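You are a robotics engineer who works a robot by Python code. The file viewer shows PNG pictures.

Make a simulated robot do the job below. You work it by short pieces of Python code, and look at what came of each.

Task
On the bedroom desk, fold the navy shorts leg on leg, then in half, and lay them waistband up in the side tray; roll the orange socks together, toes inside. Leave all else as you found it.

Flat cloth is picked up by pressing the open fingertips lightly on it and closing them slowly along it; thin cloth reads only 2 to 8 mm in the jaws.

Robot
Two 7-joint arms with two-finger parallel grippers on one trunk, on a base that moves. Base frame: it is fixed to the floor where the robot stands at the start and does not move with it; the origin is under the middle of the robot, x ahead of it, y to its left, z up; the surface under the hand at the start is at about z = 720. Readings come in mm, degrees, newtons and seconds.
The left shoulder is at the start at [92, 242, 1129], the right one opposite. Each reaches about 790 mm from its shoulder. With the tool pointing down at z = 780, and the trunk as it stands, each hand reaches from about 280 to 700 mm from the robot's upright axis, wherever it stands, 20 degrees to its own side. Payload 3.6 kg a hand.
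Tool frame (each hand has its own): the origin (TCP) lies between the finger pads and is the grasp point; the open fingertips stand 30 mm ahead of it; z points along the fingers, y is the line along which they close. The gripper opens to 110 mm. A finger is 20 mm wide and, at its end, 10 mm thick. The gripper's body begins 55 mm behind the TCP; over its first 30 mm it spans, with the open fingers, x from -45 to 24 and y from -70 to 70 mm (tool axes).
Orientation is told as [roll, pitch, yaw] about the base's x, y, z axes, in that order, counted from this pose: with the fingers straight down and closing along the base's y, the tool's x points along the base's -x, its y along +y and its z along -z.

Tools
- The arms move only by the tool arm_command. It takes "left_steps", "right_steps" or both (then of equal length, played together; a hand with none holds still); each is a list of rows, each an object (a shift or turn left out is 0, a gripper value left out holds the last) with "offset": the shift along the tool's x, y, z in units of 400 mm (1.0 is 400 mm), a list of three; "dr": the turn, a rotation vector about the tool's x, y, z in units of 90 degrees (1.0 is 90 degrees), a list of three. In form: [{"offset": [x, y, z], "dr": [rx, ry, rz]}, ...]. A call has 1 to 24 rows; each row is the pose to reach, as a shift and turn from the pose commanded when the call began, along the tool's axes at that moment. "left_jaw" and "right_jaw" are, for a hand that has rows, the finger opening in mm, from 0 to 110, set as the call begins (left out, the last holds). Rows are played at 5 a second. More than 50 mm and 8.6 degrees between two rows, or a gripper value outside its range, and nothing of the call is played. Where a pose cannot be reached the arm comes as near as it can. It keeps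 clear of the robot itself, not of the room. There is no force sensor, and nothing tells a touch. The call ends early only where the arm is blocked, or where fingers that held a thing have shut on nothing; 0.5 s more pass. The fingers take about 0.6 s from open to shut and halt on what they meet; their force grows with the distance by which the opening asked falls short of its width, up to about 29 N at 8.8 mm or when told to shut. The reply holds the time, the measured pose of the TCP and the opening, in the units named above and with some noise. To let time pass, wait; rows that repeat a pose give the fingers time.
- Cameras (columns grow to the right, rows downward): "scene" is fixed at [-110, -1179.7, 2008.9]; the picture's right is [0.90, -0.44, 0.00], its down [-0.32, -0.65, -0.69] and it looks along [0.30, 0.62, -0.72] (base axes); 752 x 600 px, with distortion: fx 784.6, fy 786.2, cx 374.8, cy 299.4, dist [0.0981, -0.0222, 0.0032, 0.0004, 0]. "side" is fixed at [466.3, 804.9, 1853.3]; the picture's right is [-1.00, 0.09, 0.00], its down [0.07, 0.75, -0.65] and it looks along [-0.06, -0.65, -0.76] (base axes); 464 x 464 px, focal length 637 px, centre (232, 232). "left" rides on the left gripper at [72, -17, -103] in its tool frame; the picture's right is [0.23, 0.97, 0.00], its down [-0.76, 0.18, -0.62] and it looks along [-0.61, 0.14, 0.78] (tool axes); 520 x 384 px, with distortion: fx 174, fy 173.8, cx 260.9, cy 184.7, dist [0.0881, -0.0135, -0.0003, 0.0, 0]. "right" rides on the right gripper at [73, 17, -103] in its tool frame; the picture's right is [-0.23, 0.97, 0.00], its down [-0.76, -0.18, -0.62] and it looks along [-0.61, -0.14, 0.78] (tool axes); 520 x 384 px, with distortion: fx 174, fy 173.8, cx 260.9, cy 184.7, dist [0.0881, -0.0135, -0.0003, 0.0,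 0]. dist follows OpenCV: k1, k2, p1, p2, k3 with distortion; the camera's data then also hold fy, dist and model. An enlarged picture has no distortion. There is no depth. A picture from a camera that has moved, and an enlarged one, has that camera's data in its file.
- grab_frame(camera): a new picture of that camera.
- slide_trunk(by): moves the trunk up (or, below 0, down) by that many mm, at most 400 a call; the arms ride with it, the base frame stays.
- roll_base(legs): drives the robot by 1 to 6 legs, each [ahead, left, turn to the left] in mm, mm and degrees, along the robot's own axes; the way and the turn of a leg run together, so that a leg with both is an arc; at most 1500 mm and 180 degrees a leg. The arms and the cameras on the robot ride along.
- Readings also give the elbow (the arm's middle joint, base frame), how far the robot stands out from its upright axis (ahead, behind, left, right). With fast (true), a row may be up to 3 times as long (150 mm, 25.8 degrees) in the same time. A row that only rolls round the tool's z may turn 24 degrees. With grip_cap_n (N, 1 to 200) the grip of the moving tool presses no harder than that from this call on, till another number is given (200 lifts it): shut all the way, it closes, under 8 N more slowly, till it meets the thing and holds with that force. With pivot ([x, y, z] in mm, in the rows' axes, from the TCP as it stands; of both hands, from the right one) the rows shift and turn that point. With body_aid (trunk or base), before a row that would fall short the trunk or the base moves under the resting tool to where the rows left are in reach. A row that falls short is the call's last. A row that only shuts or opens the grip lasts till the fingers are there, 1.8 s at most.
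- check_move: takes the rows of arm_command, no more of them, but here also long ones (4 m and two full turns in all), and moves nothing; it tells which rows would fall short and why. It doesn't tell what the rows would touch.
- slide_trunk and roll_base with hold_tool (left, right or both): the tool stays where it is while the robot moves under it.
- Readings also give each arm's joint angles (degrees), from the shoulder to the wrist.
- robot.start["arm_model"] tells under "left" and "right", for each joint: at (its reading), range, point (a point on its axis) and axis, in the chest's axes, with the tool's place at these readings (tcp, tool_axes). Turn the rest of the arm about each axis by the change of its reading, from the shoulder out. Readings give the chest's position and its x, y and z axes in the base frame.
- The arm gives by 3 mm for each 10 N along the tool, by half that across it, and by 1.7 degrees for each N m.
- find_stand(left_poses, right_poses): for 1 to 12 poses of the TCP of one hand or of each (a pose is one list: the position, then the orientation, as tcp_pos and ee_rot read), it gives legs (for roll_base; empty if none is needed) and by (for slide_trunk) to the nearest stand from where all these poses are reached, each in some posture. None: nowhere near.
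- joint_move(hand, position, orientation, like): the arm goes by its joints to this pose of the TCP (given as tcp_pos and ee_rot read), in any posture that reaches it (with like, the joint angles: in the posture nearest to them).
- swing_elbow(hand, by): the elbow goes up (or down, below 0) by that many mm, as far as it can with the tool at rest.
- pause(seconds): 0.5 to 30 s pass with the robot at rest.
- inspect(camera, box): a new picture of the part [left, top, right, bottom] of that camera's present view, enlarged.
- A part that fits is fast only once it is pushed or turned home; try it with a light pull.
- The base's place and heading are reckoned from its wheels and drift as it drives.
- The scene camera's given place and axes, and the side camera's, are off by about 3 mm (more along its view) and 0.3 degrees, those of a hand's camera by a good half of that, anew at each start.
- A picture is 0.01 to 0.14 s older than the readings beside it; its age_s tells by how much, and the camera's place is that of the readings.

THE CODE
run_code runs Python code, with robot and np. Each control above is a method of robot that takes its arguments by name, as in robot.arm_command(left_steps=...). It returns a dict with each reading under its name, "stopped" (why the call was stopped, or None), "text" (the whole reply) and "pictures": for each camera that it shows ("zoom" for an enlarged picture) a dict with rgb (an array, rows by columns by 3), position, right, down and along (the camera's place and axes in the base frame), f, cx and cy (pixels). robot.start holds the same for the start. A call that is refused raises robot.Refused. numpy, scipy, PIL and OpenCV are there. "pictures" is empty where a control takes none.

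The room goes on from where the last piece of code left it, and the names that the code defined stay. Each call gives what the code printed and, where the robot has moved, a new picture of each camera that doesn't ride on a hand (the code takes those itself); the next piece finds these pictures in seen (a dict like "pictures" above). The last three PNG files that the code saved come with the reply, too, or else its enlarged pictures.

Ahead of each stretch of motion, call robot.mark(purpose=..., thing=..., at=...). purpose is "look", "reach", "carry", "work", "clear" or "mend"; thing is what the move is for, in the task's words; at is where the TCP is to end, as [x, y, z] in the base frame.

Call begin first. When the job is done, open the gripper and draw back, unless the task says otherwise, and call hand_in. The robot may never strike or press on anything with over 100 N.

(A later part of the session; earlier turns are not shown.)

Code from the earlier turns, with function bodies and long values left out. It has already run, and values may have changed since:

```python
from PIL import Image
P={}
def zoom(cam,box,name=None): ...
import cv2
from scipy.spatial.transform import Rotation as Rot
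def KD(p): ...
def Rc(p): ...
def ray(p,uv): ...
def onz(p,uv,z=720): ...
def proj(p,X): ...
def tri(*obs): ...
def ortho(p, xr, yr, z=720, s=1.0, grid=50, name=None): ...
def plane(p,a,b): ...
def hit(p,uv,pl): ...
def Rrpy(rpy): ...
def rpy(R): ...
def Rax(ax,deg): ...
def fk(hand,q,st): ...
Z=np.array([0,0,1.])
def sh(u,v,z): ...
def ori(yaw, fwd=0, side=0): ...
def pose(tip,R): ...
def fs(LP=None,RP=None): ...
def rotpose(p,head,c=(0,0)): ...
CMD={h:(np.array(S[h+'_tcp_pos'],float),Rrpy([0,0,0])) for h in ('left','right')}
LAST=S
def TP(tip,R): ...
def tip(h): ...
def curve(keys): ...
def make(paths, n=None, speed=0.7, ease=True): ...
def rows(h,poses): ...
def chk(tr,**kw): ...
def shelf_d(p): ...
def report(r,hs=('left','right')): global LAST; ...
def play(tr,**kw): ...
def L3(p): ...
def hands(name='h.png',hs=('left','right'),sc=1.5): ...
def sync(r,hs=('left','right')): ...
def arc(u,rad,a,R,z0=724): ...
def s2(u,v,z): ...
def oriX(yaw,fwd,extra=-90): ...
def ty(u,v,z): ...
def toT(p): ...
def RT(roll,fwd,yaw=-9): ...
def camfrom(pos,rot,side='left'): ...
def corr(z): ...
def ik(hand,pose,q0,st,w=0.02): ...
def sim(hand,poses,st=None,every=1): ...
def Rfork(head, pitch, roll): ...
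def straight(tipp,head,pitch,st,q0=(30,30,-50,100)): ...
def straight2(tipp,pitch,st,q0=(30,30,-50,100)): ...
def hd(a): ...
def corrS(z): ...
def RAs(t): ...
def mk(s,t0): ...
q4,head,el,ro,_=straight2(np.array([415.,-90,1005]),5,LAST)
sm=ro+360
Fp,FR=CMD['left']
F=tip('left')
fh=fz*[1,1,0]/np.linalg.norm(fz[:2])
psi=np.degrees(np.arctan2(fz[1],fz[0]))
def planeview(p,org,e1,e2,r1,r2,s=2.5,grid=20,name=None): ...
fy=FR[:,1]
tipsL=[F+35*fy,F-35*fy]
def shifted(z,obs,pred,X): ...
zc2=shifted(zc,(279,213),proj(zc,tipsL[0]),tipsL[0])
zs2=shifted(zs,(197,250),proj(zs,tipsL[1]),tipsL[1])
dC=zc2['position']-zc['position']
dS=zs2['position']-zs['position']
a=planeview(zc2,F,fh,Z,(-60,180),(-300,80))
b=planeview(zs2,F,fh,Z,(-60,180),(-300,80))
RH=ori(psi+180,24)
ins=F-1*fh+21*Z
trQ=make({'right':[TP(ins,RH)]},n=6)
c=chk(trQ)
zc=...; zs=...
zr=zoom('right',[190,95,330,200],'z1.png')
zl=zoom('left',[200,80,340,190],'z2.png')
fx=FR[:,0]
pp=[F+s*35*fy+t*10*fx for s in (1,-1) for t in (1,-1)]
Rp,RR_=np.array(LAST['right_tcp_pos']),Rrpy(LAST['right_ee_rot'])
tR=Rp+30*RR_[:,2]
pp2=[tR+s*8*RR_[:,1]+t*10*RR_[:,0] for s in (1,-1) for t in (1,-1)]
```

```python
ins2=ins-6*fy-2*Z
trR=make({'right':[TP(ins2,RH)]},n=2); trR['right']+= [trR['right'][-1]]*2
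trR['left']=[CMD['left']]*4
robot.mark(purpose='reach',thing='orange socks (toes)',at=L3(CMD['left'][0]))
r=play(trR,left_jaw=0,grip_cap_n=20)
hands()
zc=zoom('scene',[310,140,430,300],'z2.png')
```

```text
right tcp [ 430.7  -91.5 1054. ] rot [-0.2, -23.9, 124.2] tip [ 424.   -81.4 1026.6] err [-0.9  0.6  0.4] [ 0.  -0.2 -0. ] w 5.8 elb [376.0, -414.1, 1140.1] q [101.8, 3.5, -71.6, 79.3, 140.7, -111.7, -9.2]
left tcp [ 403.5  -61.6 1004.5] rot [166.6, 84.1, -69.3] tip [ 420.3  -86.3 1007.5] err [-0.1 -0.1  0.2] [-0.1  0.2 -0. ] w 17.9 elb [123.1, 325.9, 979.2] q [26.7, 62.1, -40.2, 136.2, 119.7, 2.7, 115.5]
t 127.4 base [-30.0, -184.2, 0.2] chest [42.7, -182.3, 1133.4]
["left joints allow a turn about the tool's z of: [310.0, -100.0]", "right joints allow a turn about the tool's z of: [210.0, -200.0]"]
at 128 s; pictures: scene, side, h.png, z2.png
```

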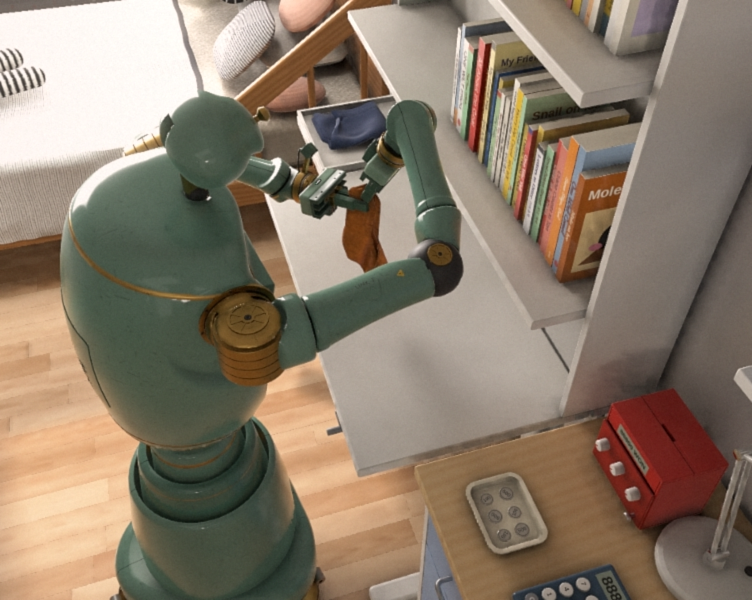

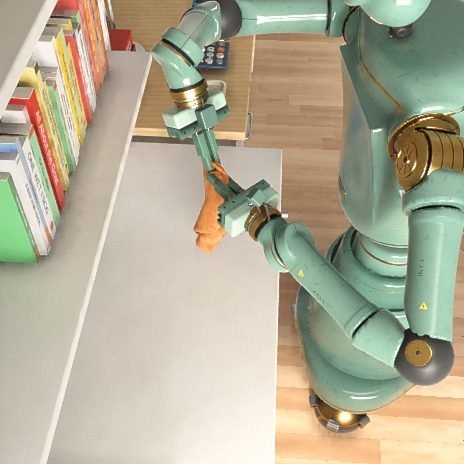

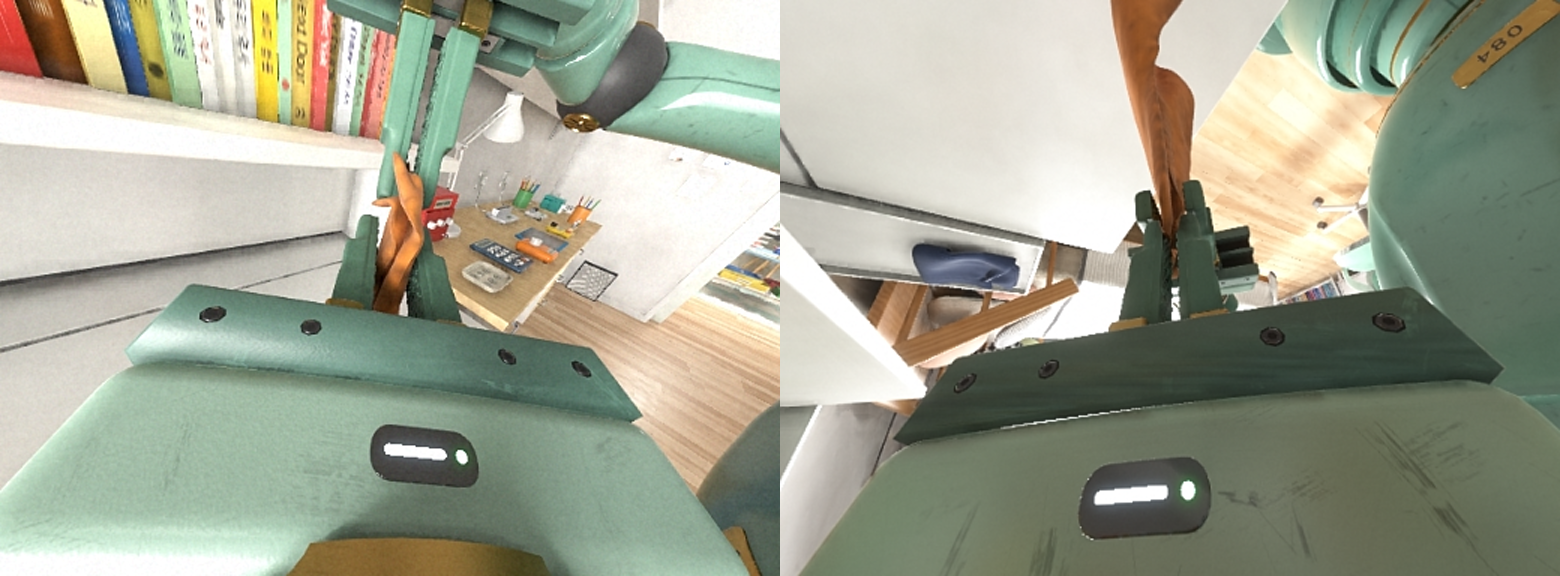

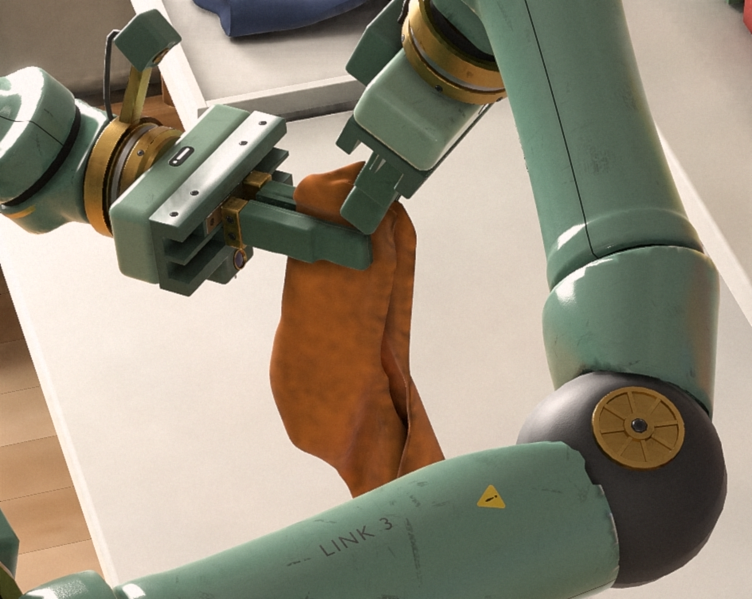

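```python
r=robot.pause(seconds=0.5); report(r)
zr=zoom('right',[190,95,330,200],'z1.png'); zl=zoom('left',[200,80,340,210],'z2.png')
```

```text
left tcp [ 403.8  -61.7 1004.5] rot [167.9, 84.1, -68.1] tip [ 420.5  -86.4 1007.5] err [ 0.2 -0.2  0.2] [-0.   0.1 -0.1] w 4.2 elb [122.9, 325.9, 976.9] q [26.2, 61.8, -39.6, 136.1, 119.5, 2.1, 115.8]
right tcp [ 430.9  -91.6 1054. ] rot [-0.3, -23.9, 124.2] tip [ 424.2  -81.5 1026.6] err [-0.7  0.5  0.4] [ 0.1 -0.3 -0.1] w 5.8 elb [376.0, -414.1, 1140.1] q [101.8, 3.6, -71.6, 79.3, 140.6, -111.6, -9.2]
t 130.4 base [-30.0, -184.2, 0.2] chest [42.9, -182.4, 1133.4]
at 131 s; pictures: scene, side, z1.png, z2.png
```

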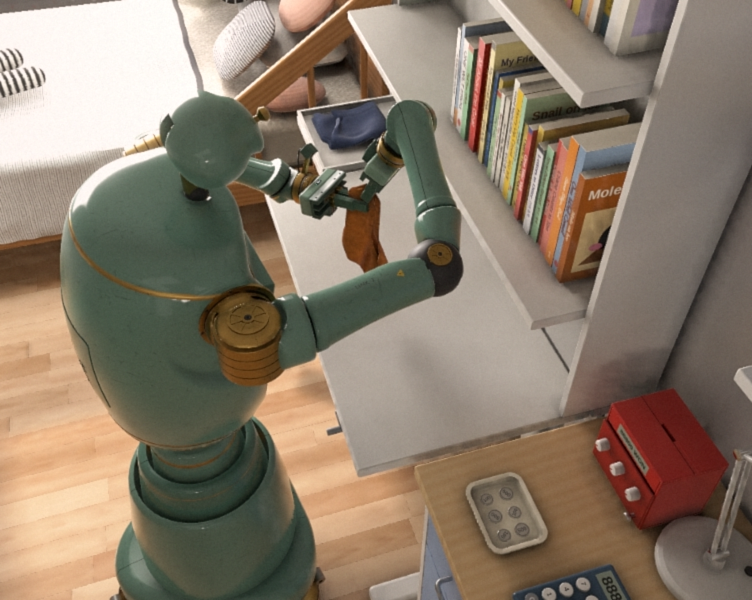

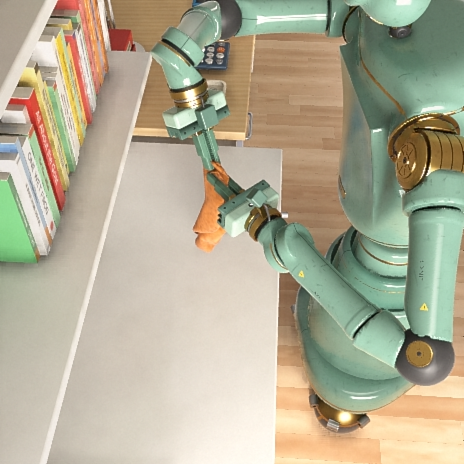

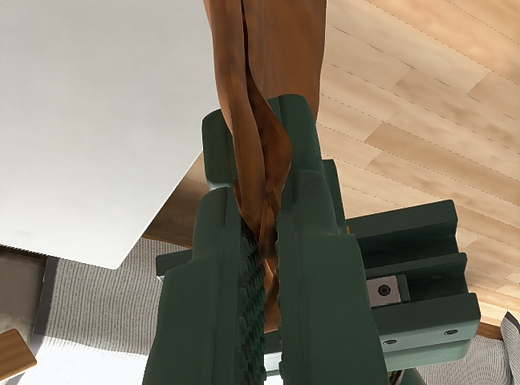

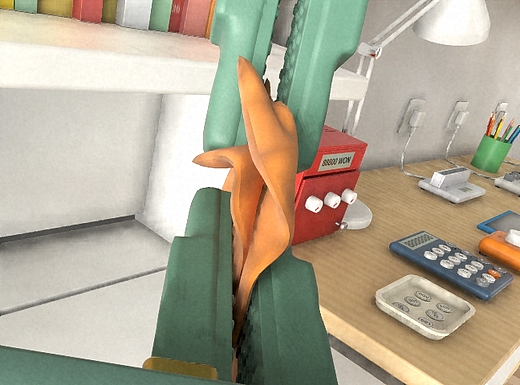

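```python
def parts(pose,side=1):
    p,R=pose
    pts={'wrist':(p-190*R[:,2],52),'cam':(p+R@[85,20*side,-118],24),'box':(p+R@[-50,0,-85],25),'b+':(p+R@[0,50,-78],32),'b-':(p+R@[0,-50,-78],32),'ring':(p-130*R[:,2],45)}
    return pts
def clear(poses,side=1):
    best=(1e9,);bd=(1e9,)
    for i,ps in enumerate(poses):
        for k,(x,rad) in parts(ps,side).items():
            d=shelf_d(x); dzs=max(988-x[2],x[2]-1012,0)
            c1=np.hypot(max(d,0),dzs)-rad
            c2=(d+55-rad) if x[2]>1000 else 1e9   # books
            c=min(c1,c2)
            if c<best[0]: best=(round(c),i,k)
            if x[2]-rad-720<bd[0]: bd=(round(x[2]-rad-720),i,k)
    return 'shelf',best,'desk',bd
p,R=CMD['right']
W1=TP(F+75*fh+[-25,-25,15],ori(106,42))
trS=make({'right':[(p-30*R[:,2]+8*fh,R),TP(F+55*fh+[-8,-12,48],ori(116,31)),W1]},n=9)
trS['right']=[(p,R)]+trS['right']
print(clear(trS['right'])); c=chk(trS)
if 'every row is in reach' in c['text']:
    robot.mark(purpose='clear',thing='orange socks (toes)',at=L3(trS['right'][-1][0]))
    r=play(trS,right_jaw=50)
    hands()
    zc=zoom('scene',[310,140,450,320],'z2.png')
    zs=zoom('side',[160,130,280,270],'z1.png')
```

```text
('shelf', (75, 6, 'wrist'), 'desk', (331, 9, 'cam'))
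every row is in reach
right tcp [ 442.3 -192.5 1046. ] rot [0.1, -41.8, 105.8] tip [ 436.8 -173.3 1023.6] err [-0.7  0.1  1.4] [-0.2  0.  -0.1] w 49.9 elb [346.0, -546.1, 1072.9] q [87.4, 27.8, -60.1, 99.8, 135.1, -96.7, -6.0]
t 133.3 base [-30.0, -184.2, 0.2] chest [42.9, -182.5, 1132.7]
["right joints allow a turn about the tool's z of: [210.0, -210.0]"]
at 133 s; pictures: scene, side, h.png, z2.png, z1.png
```

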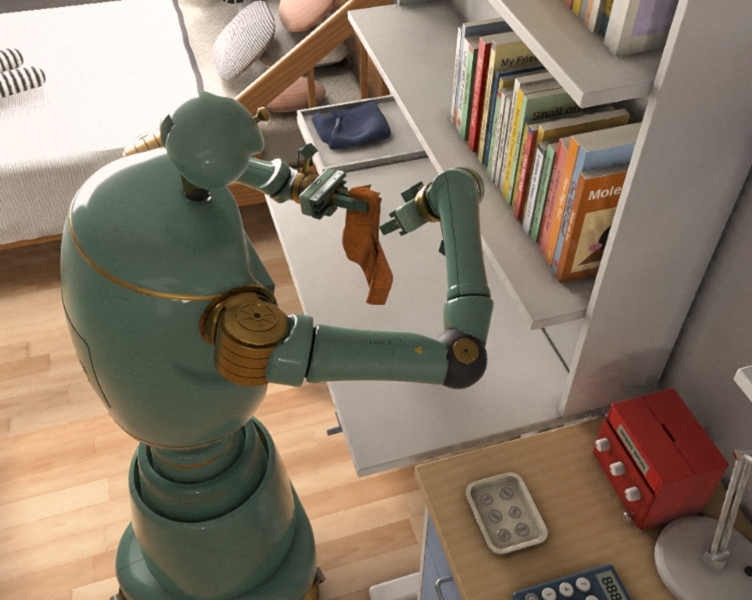

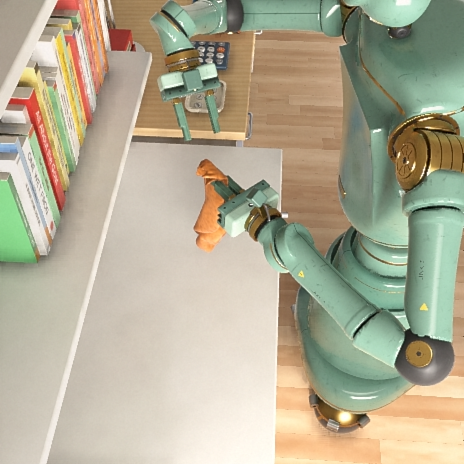

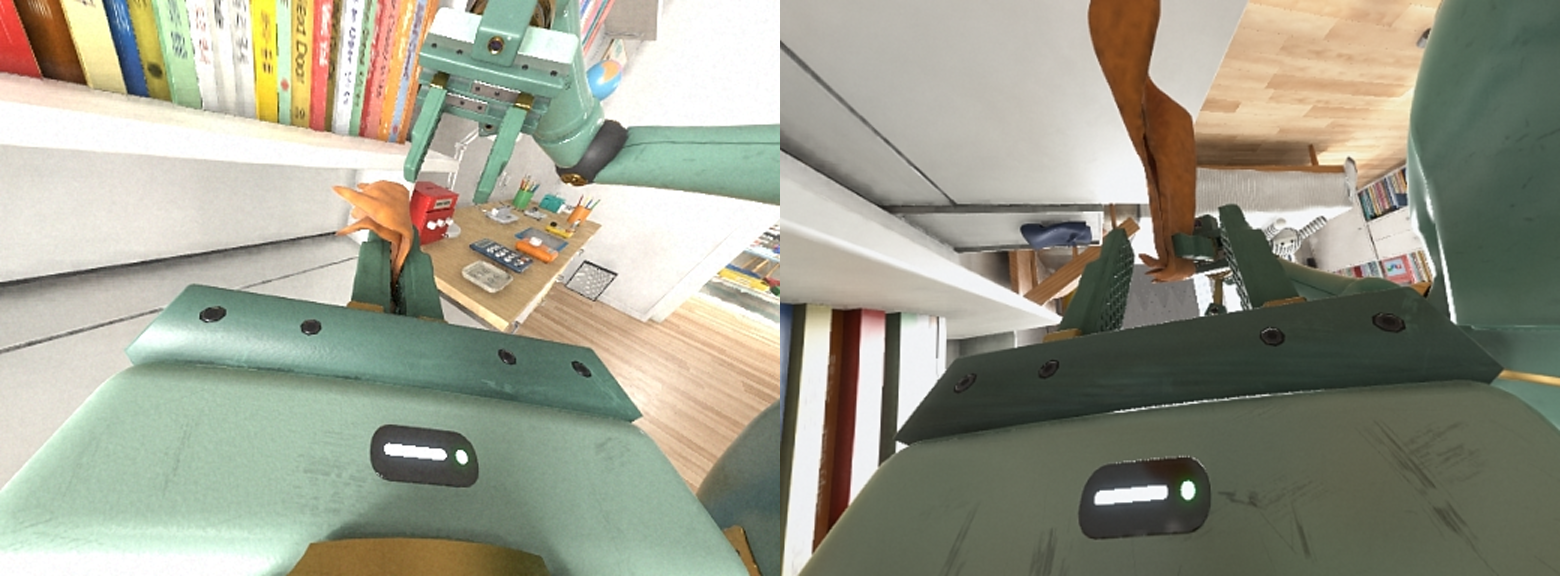

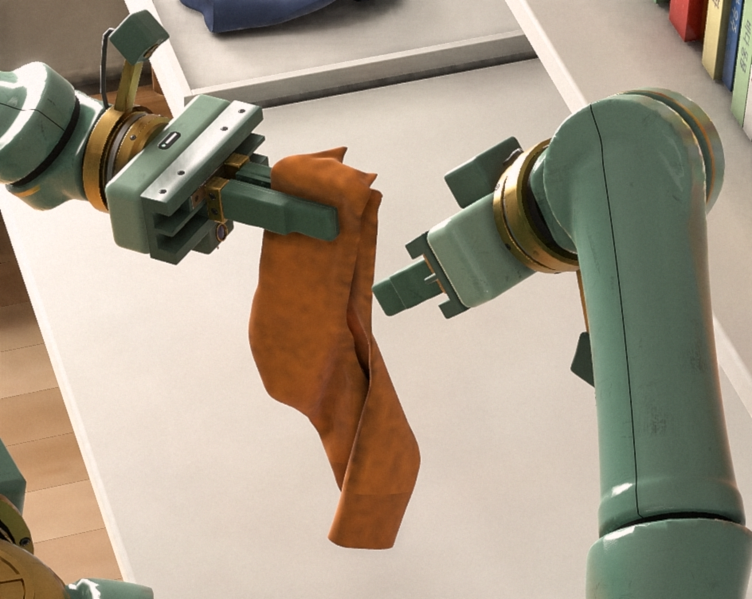

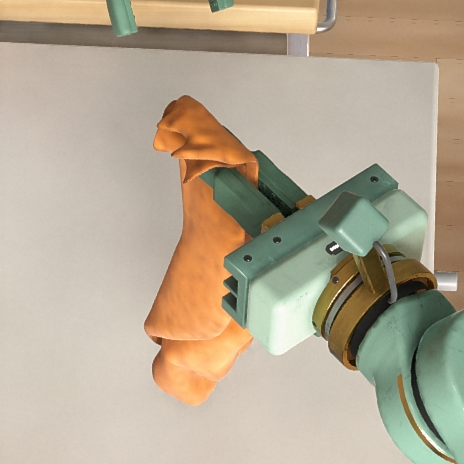

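```python
def cC(z): c=dict(z); c['position']=z['position']+dC; return c
def cS(z): c=dict(z); c['position']=z['position']+dS; return c
a0=planeview(cC(zc),F,fh,Z,(-120,120),(-300,60),s=2)
TW=0
def twist_rows(deg,step=18):
    n=int(np.ceil(abs(deg)/step)); x=np.arange(1,n+1)/n; s=0.7*x+0.3*(3*x**2-2*x**3)
    return [{'offset':[0,0,0],'dr':[0,0,float(deg*k/90)]} for k in s]
def twist(deg,step=18,**kw):
    global TW
    rws=twist_rows(deg,step)
    c=robot.check_move(left_steps=rws)
    if 'every row is in reach' not in c['text']: print(c['text']); return None
    r=robot.arm_command(left_steps=rws,**kw)
    CMD['left']=(CMD['left'][0],CMD['left'][1]@Rax([0,0,1],deg)); TW+=deg
    report(r,('left',)); print([l for l in r['text'].split('\n') if 'allow' in l or 'short' in l]); return r
def views():
    global zc,zs
    hands()
    zc=zoom('scene',[310,150,430,310],'z2.png'); zs=zoom('side',[170,140,270,260])
    a=planeview(cC(zc),F,fh,Z,(-120,120),(-260,60),s=2)
    b=cv2.resize(zs['rgb'],(a.shape[0],a.shape[0]),interpolation=cv2.INTER_CUBIC)
    Image.fromarray(np.hstack([a,b])).save('o.png')
robot.mark(purpose='work',thing='orange socks (roll from the toes)',at=L3(CMD['left'][0]))
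r=twist(210)
views()
```

```text
left tcp [ 404.   -61.4 1004. ] rot [101.9, -60.6, -156.4] tip [ 420.7  -86.1 1007. ] err [ 0.4  0.1 -0.3] [ 0.  -0.1 -0.2] w 4.2 elb [146.0, 338.9, 1018.9] q [43.4, 67.9, -60.2, 135.8, 91.4, 13.6, -68.9]
t 136.0 base [-30.0, -184.2, 0.2] chest [42.5, -182.5, 1134.2]
["left joints allow a turn about the tool's z of: [100.0, -310.0]"]
at 137 s; pictures: scene, side, h.png, z2.png, o.png
```

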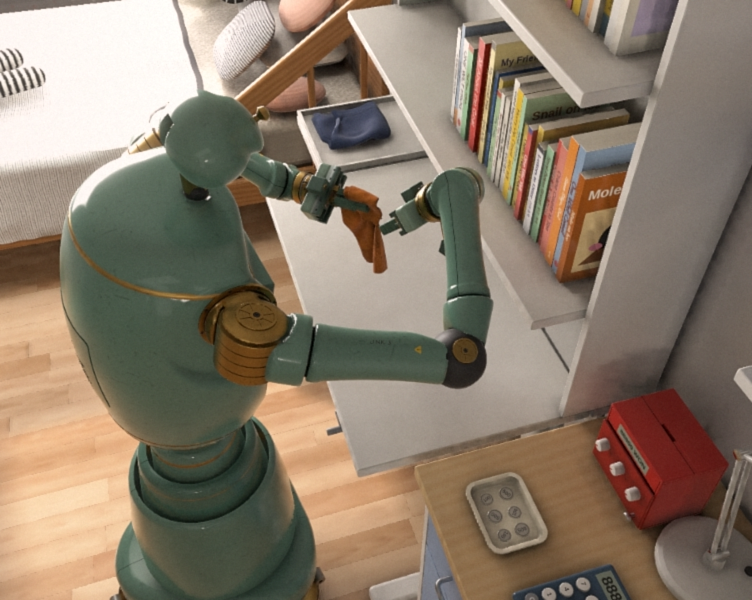

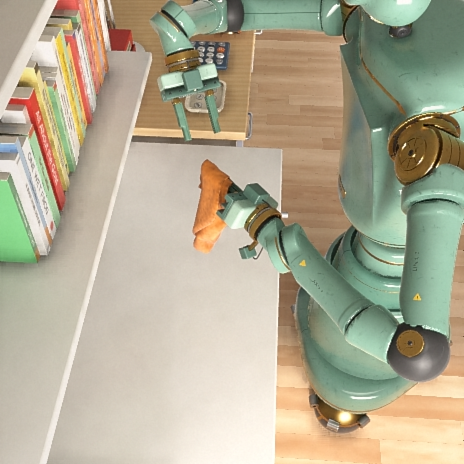

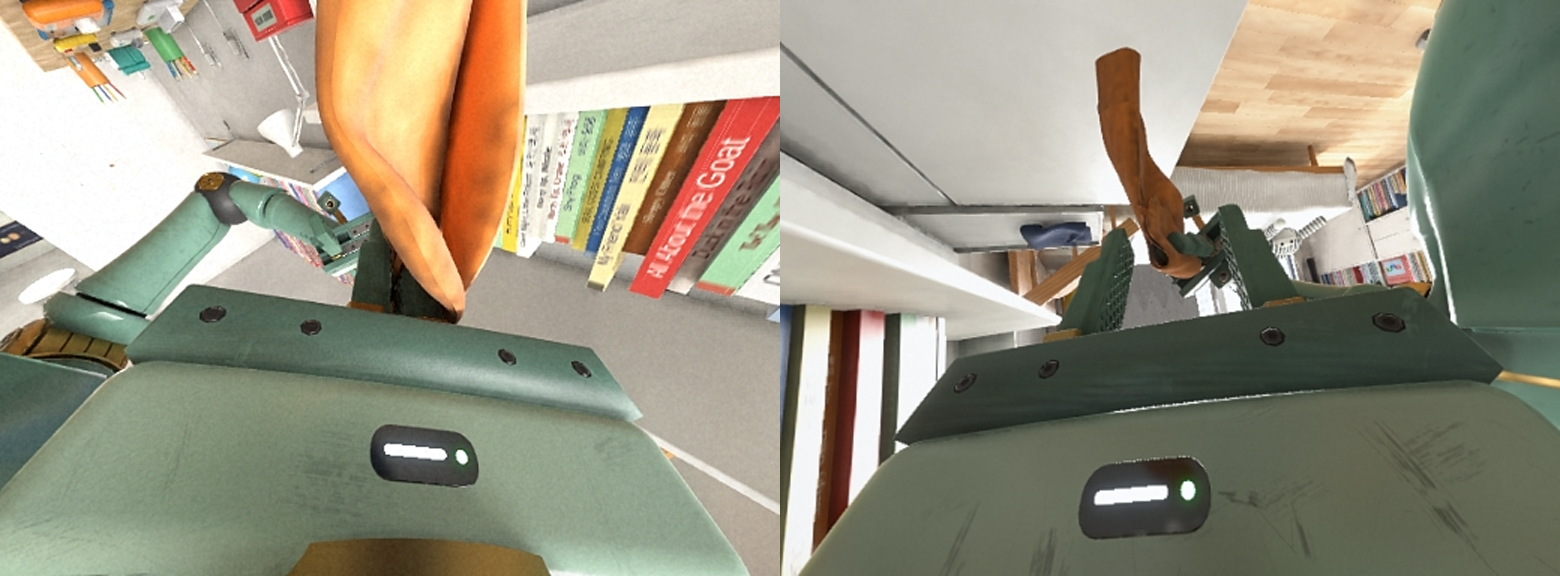

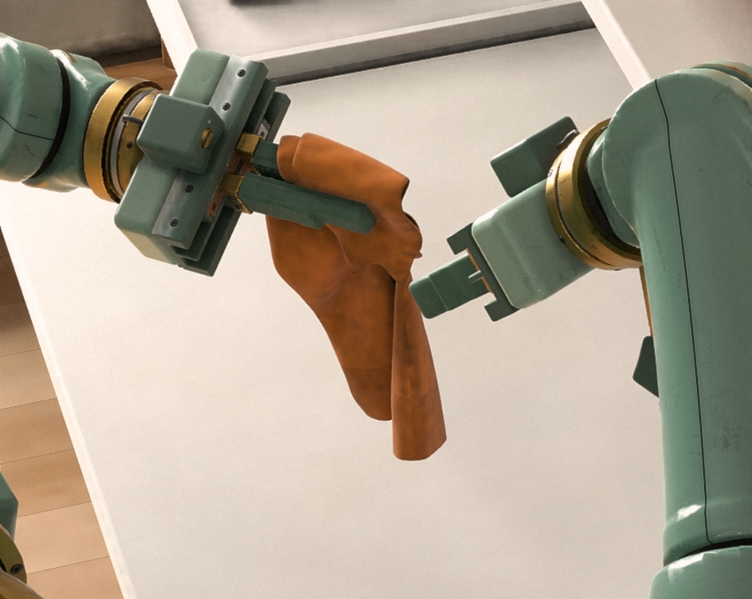

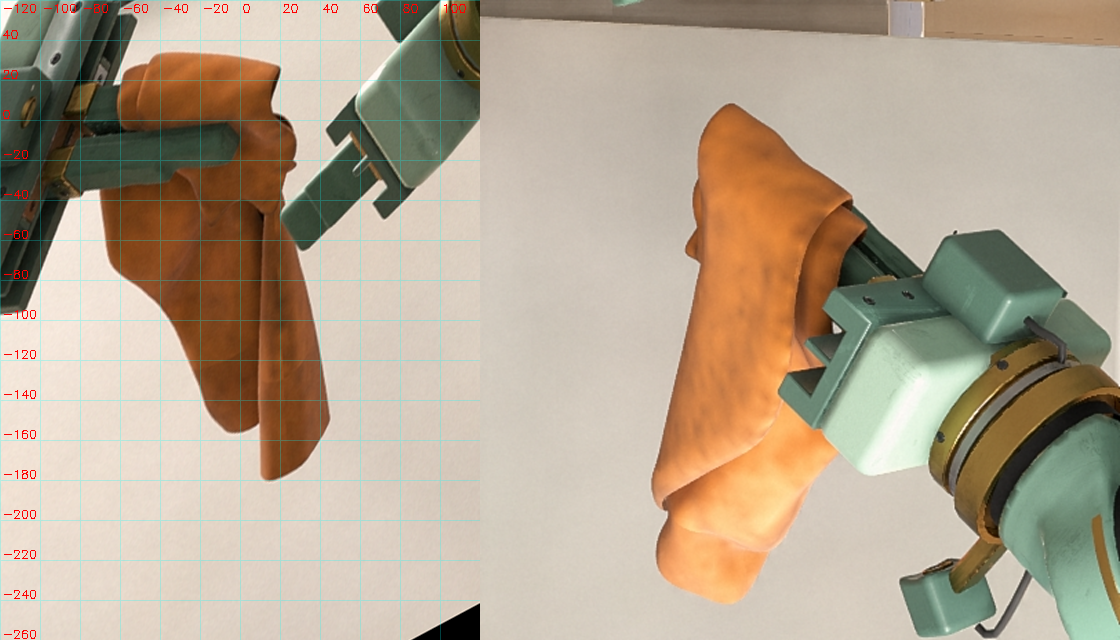

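```python
zr=zoom('right',[170,15,340,205],'z1.png')
zc=zoom('scene',[335,180,400,280],'z2.png')
Rp=P['right']
for nm,a,b in (('cuff1',(212,37),(395,458)),('cuff2',(239,35),(446,440))):
    pass
for pt in (5,12,20,25): print(pt,straight2(F,pt,LAST))
```

```text
5 (array([ 26.8,  62. , -39.4, 135.4]), -57.0, array([124., 326., 979.]), -124.0, 0.0)
12 (array([ 12.9,  50.5, -28.8, 135.4]), -51.2, array([ 90., 291., 922.]), -135.3, 0.0)
20 (array([  0.9,  31.5, -22.4, 135.4]), -39.4, array([ 36., 213., 858.]), -154.5, 0.0)
25 (array([ -8.4,   7.9, -20.9, 135.4]), -22.0, array([-20.,  92., 829.]), 180.0, 5.2)
at 138 s; pictures: z1.png, z2.png
```

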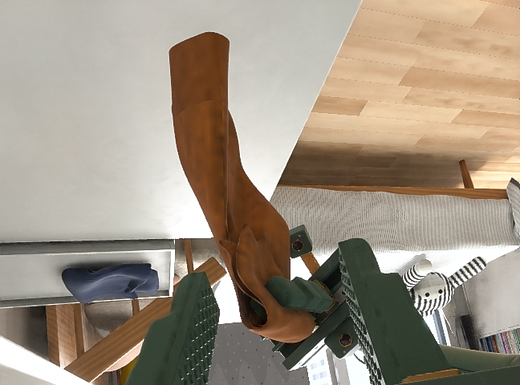

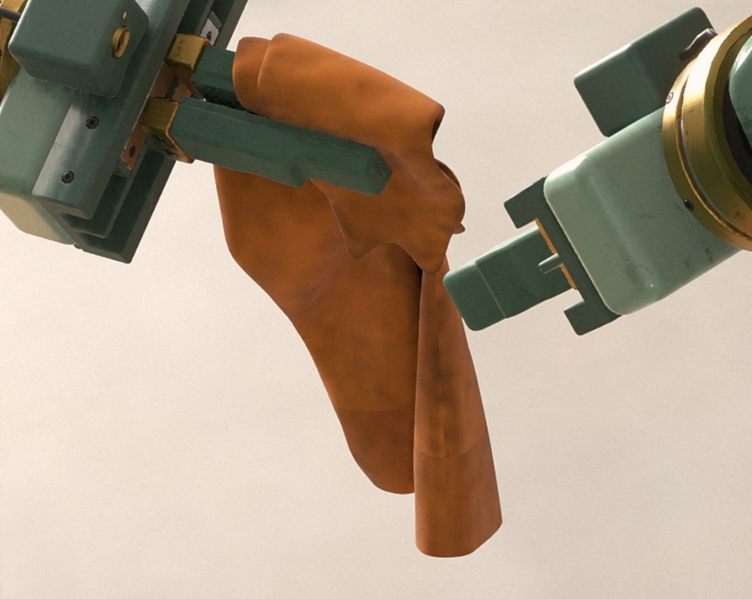

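```python
ff=np.cross(Z,fh)  # far side
def toF(X): d=np.asarray(X)-F; return np.array([d@fh,d@ff,d[2]]).round()
def cR(z): c=dict(z); c['position']=z['position']+6*fy; return c   # right camera in the left hand's frame
zs=zoom('side',[175,150,255,260],'z1.png')
for nm,a,b in (('A near',(420,553),(229,39)),('A far',(501,524),(170,49))):
    X,res=tri((cC(zc),a),(cR(zr),b)); print(nm,toF(X),res,proj(cS(zs),X).round())
for uv in [(380,488),(413,493),(340,410),(232,255)]:
    print(uv,[(toF(hit(cC(zc),uv,(F+k*ff,ff))),proj(cS(zs),hit(cC(zc),uv,(F+k*ff,ff))).round(),proj(cR(zr),hit(cC(zc),uv,(F+k*ff,ff))).round()) for k in (10,30,50)])
```

```text
A near [  20.  -11. -174.] [4.9, 4.9] [219. 315.]
A far [  28.   32. -190.] [3.3, 3.3] [143. 366.]
(380, 488) [(array([ -11.,   10., -168.]), array([224., 362.]), array([232., 102.])), (array([ -23.,   30., -190.]), array([209., 424.]), array([217., 100.])), (array([ -35.,   50., -212.]), array([193., 486.]), array([203.,  99.]))]
(413, 493) [(array([   2.,   10., -164.]), array([207., 341.]), array([222.,  94.])), (array([  -9.,   30., -186.]), array([191., 402.]), array([207.,  93.])), (array([ -21.,   50., -208.]), array([175., 463.]), array([193.,  92.]))]
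(340, 410) [(array([ -28.,   10., -137.]), array([244., 341.]), array([249., 148.])), (array([ -40.,   30., -159.]), array([228., 404.]), array([233., 144.])), (array([ -52.,   50., -180.]), array([212., 467.]), array([219., 141.]))]
(232, 255) [(array([-71.,  10., -83.]), array([300., 319.]), array([283., 230.])), (array([ -84.,   30., -104.]), array([285., 385.]), array([267., 222.])), (array([ -97.,   50., -124.]), array([269., 451.]), array([253., 215.]))]
at 138 s; pictures: z1.png
```

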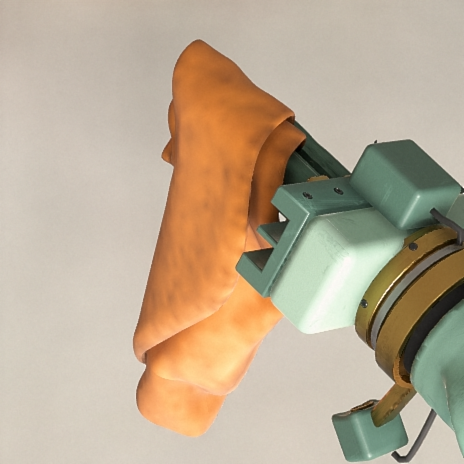

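```python
qW=np.r_[q4,-128,0.5,sm-210+128]; print(qW)
pts,tW,RW=fk('left',qW,LAST); print(tW,np.degrees(Rot.from_matrix(RW@CMD['left'][1].T).as_rotvec()).round(1))
q0=np.array(LAST['left_joint angles'])
for s in np.linspace(0,1,9):
    pts,t,R=fk('left',q0+(qW-q0)*s,LAST); print(round(s,2),toF(t+30*R[:,2]),np.degrees(Rot.from_matrix(CMD['left'][1].T@R).as_rotvec()).round())
def FP(a,b,c): return F+a*fh+b*ff+c*Z-6*fy      # point for the right hand, in the winding frame
RC=ori(112,72)
keysT=[TP(FP(95,-15,-70),ori(109,58)),TP(FP(65,2,-145),RC),TP(FP(-14,18,-160),RC)]
trT=make({'right':keysT},n=12)
feed=[TP(FP(-38,20,-150),ori(110,82)),TP(FP(-38,24,-100),ori(108,90)),TP(FP(-36,26,-52),ori(108,93))]
print(clear(trT['right']+feed)); chk({'right':trT['right']+feed}); sim('right',trT['right'][2::3]+feed)
```

```text
[  26.4   61.7  -39.8  135.8 -128.     0.5  153.2]
[ 399.99998222  -64.50628414 1001.07564136] [ 1.6 -0.2 -1.6]
0.0 [-0. -0.  0.] [ 0. -0.  0.]
0.12 [ -1. -20.   8.] [ 4. -4. -0.]
0.25 [ -2. -35.   6.] [ 7. -6. -0.]
0.38 [ -2. -43.  -2.] [10. -5. -0.]
0.5 [ -1. -42. -11.] [11. -3.  0.]
0.62 [  1. -35. -17.] [10. -0.  0.]
0.75 [  2. -23. -17.] [8. 1. 1.]
0.88 [  2. -13. -12.] [5. 1. 1.]
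1.0 [ 1. -6. -4.] [2. 0. 1.]
('shelf', (-34, 5, 'wrist'), 'desk', (50, 12, 'cam'))
every row is in reach
0 [ 76.  27. -56.  92. 134. -93. -22.] e 0.0 elb [ 331. -541. 1019.] wr [ 512. -335. 1111.] shelf 41
1 [ 62.  22. -51.  81. 136. -92. -42.] e 0.0 elb [ 305. -519.  956.] wr [ 534. -346.  997.] shelf 18
2 [ 57.  13. -49.  68. 138. -92. -54.] e 0.0 elb [ 296. -471.  927.] wr [ 537. -312.  923.] shelf 20
3 [ 55.   8. -51.  70. 130. -84. -54.] e 0.0 elb [ 289. -442.  915.] wr [ 511. -255.  915.] shelf 55
4 [ 49.   5. -48.  69. 133. -82. -60.] e 0.0 elb [ 270. -427.  895.] wr [ 495. -245.  888.] shelf 72
5 [ 48.   4. -44.  74. 137. -79. -59.] e 0.0 elb [ 266. -427.  892.] wr [ 492. -247.  907.] shelf 75
6 [ 50.   5. -43.  78. 138. -77. -54.] e 0.0 elb [ 274. -430.  899.] wr [ 495. -247.  944.] shelf 72
at 138 s; pictures: scene, side
```

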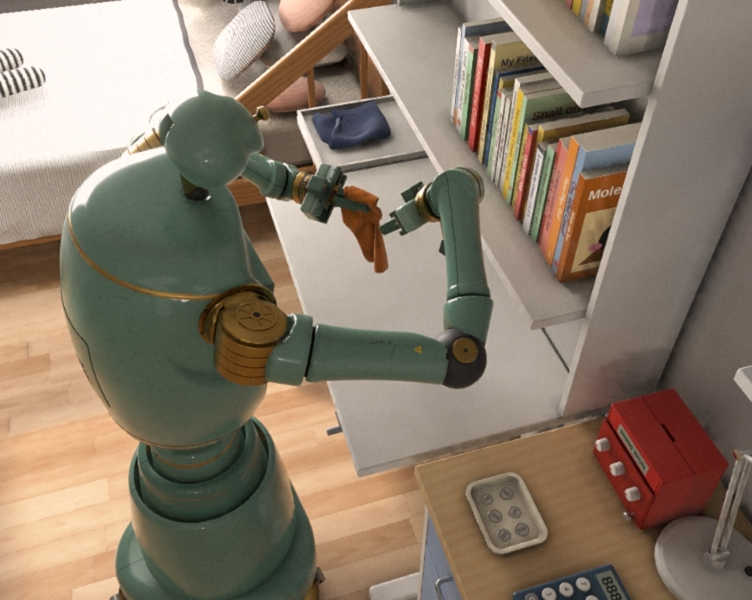

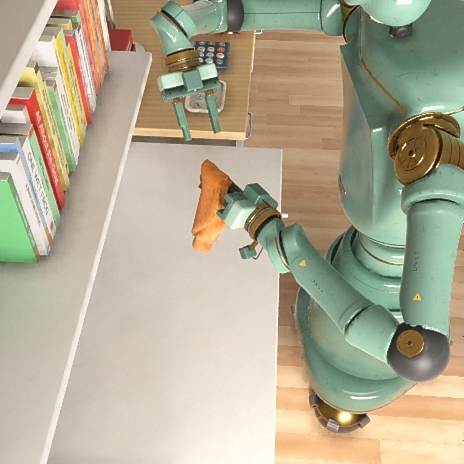

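```python
robot.mark(purpose='work',thing='orange socks (roll from the toes)',at=L3(CMD['left'][0]))
try:
    r=robot.joint_move(hand='left',position=L3(tW),orientation=[float(x) for x in rpy(RW)],like=[float(x) for x in qW])
    sync(r,('left',)); report(r)
    print(toF(tip('left')))
    for tot in (300,330,350): print(tot,robot.check_move(left_steps=twist_rows(tot,18))['text'][:300])
except robot.Refused as e: print('refused',e)
views()
```

```text
refused it found no way there; nothing moved
at 138 s; pictures: scene, side, h.png, z2.png, o.png
```

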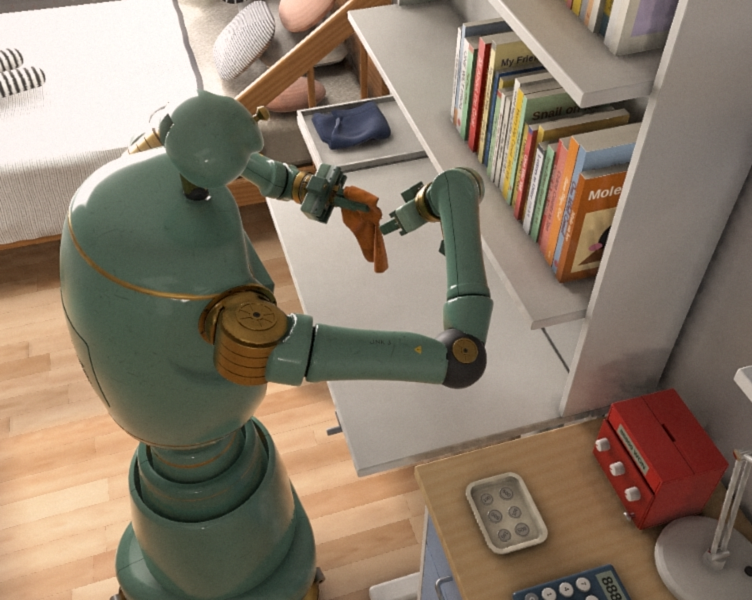

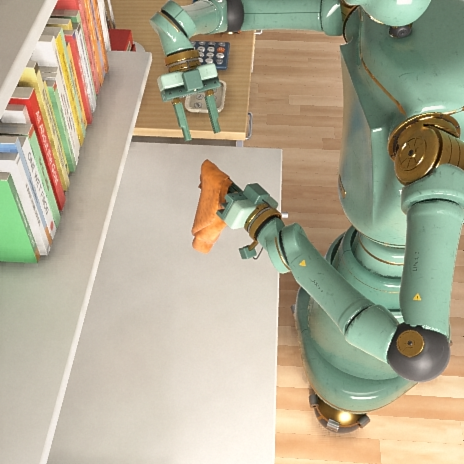

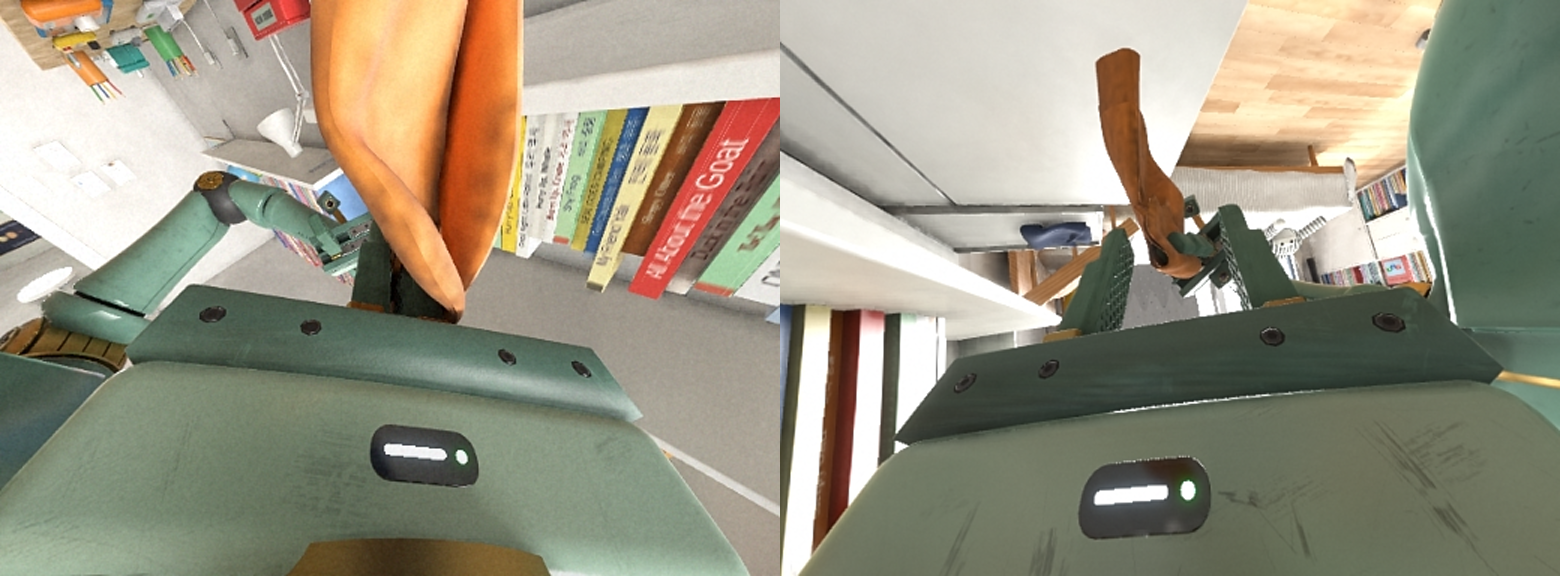

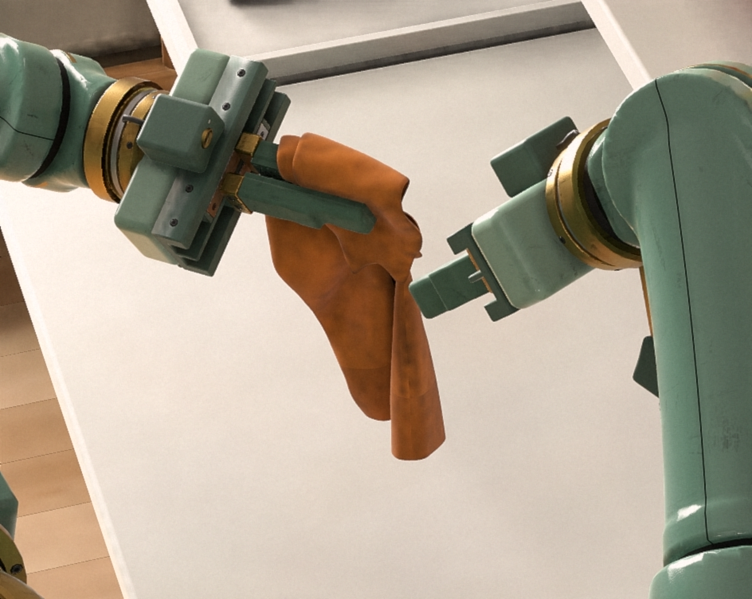

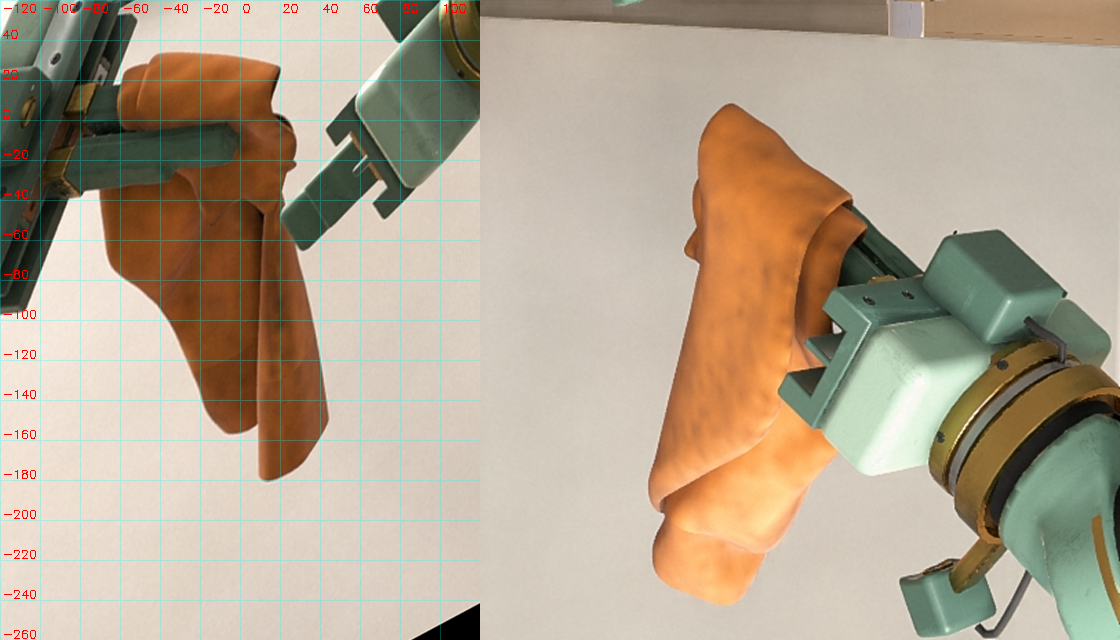

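```python
keysT=[TP(FP(85,-38,-65),ori(98,56)),TP(FP(85,-22,-150),ori(97,74))]
trT=make({'right':keysT},n=9)
nxt=[TP(FP(40,6,-160),ori(105,74)),TP(FP(-14,18,-160),ori(110,72))]
cl=clear(trT['right']+nxt+feed); print(cl); c=chk({'right':trT['right']+nxt+feed})
if 'every row is in reach' in c['text'] and cl[1][0]>12:
    robot.mark(purpose='reach',thing='orange socks (cuffs)',at=L3(trT['right'][-1][0]))
    r=play(trT,right_jaw=95)
    robot.mark(purpose='work',thing='orange socks (roll from the toes)',at=L3(CMD['left'][0]))
    try:
        r=robot.joint_move(hand='left',position=L3(tW),orientation=[float(x) for x in rpy(RW)],like=[float(x) for x in qW])
        sync(r,('left',)); report(r)
        print(toF(tip('left')))
        for tot in (300,330,350): print(tot,robot.check_move(left_steps=twist_rows(tot,18))['text'][:300])
    except robot.Refused as e: print('refused',e)
    views()
```

```text
('shelf', (23, 6, 'wrist'), 'desk', (50, 11, 'cam'))
every row is in reach
right tcp [ 457.7 -194.4  865.8] rot [-0.8, -74.1, 97.7] tip [ 454.2 -165.8  857.6] err [-0.7 -0.2  0.3] [ 0.1 -0.2 -0.1] w 95.4 elb [241.9, -539.9, 901.2] q [45.2, 25.7, -43.7, 88.7, 128.4, -73.5, -51.8]
t 140.2 base [-30.0, -184.2, 0.2] chest [42.3, -182.6, 1134.2]
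["right joints allow a turn about the tool's z of: [250.0, -140.0]"]
refused it found no way there; nothing moved
at 140 s; pictures: scene, side, h.png, z2.png, o.png
```

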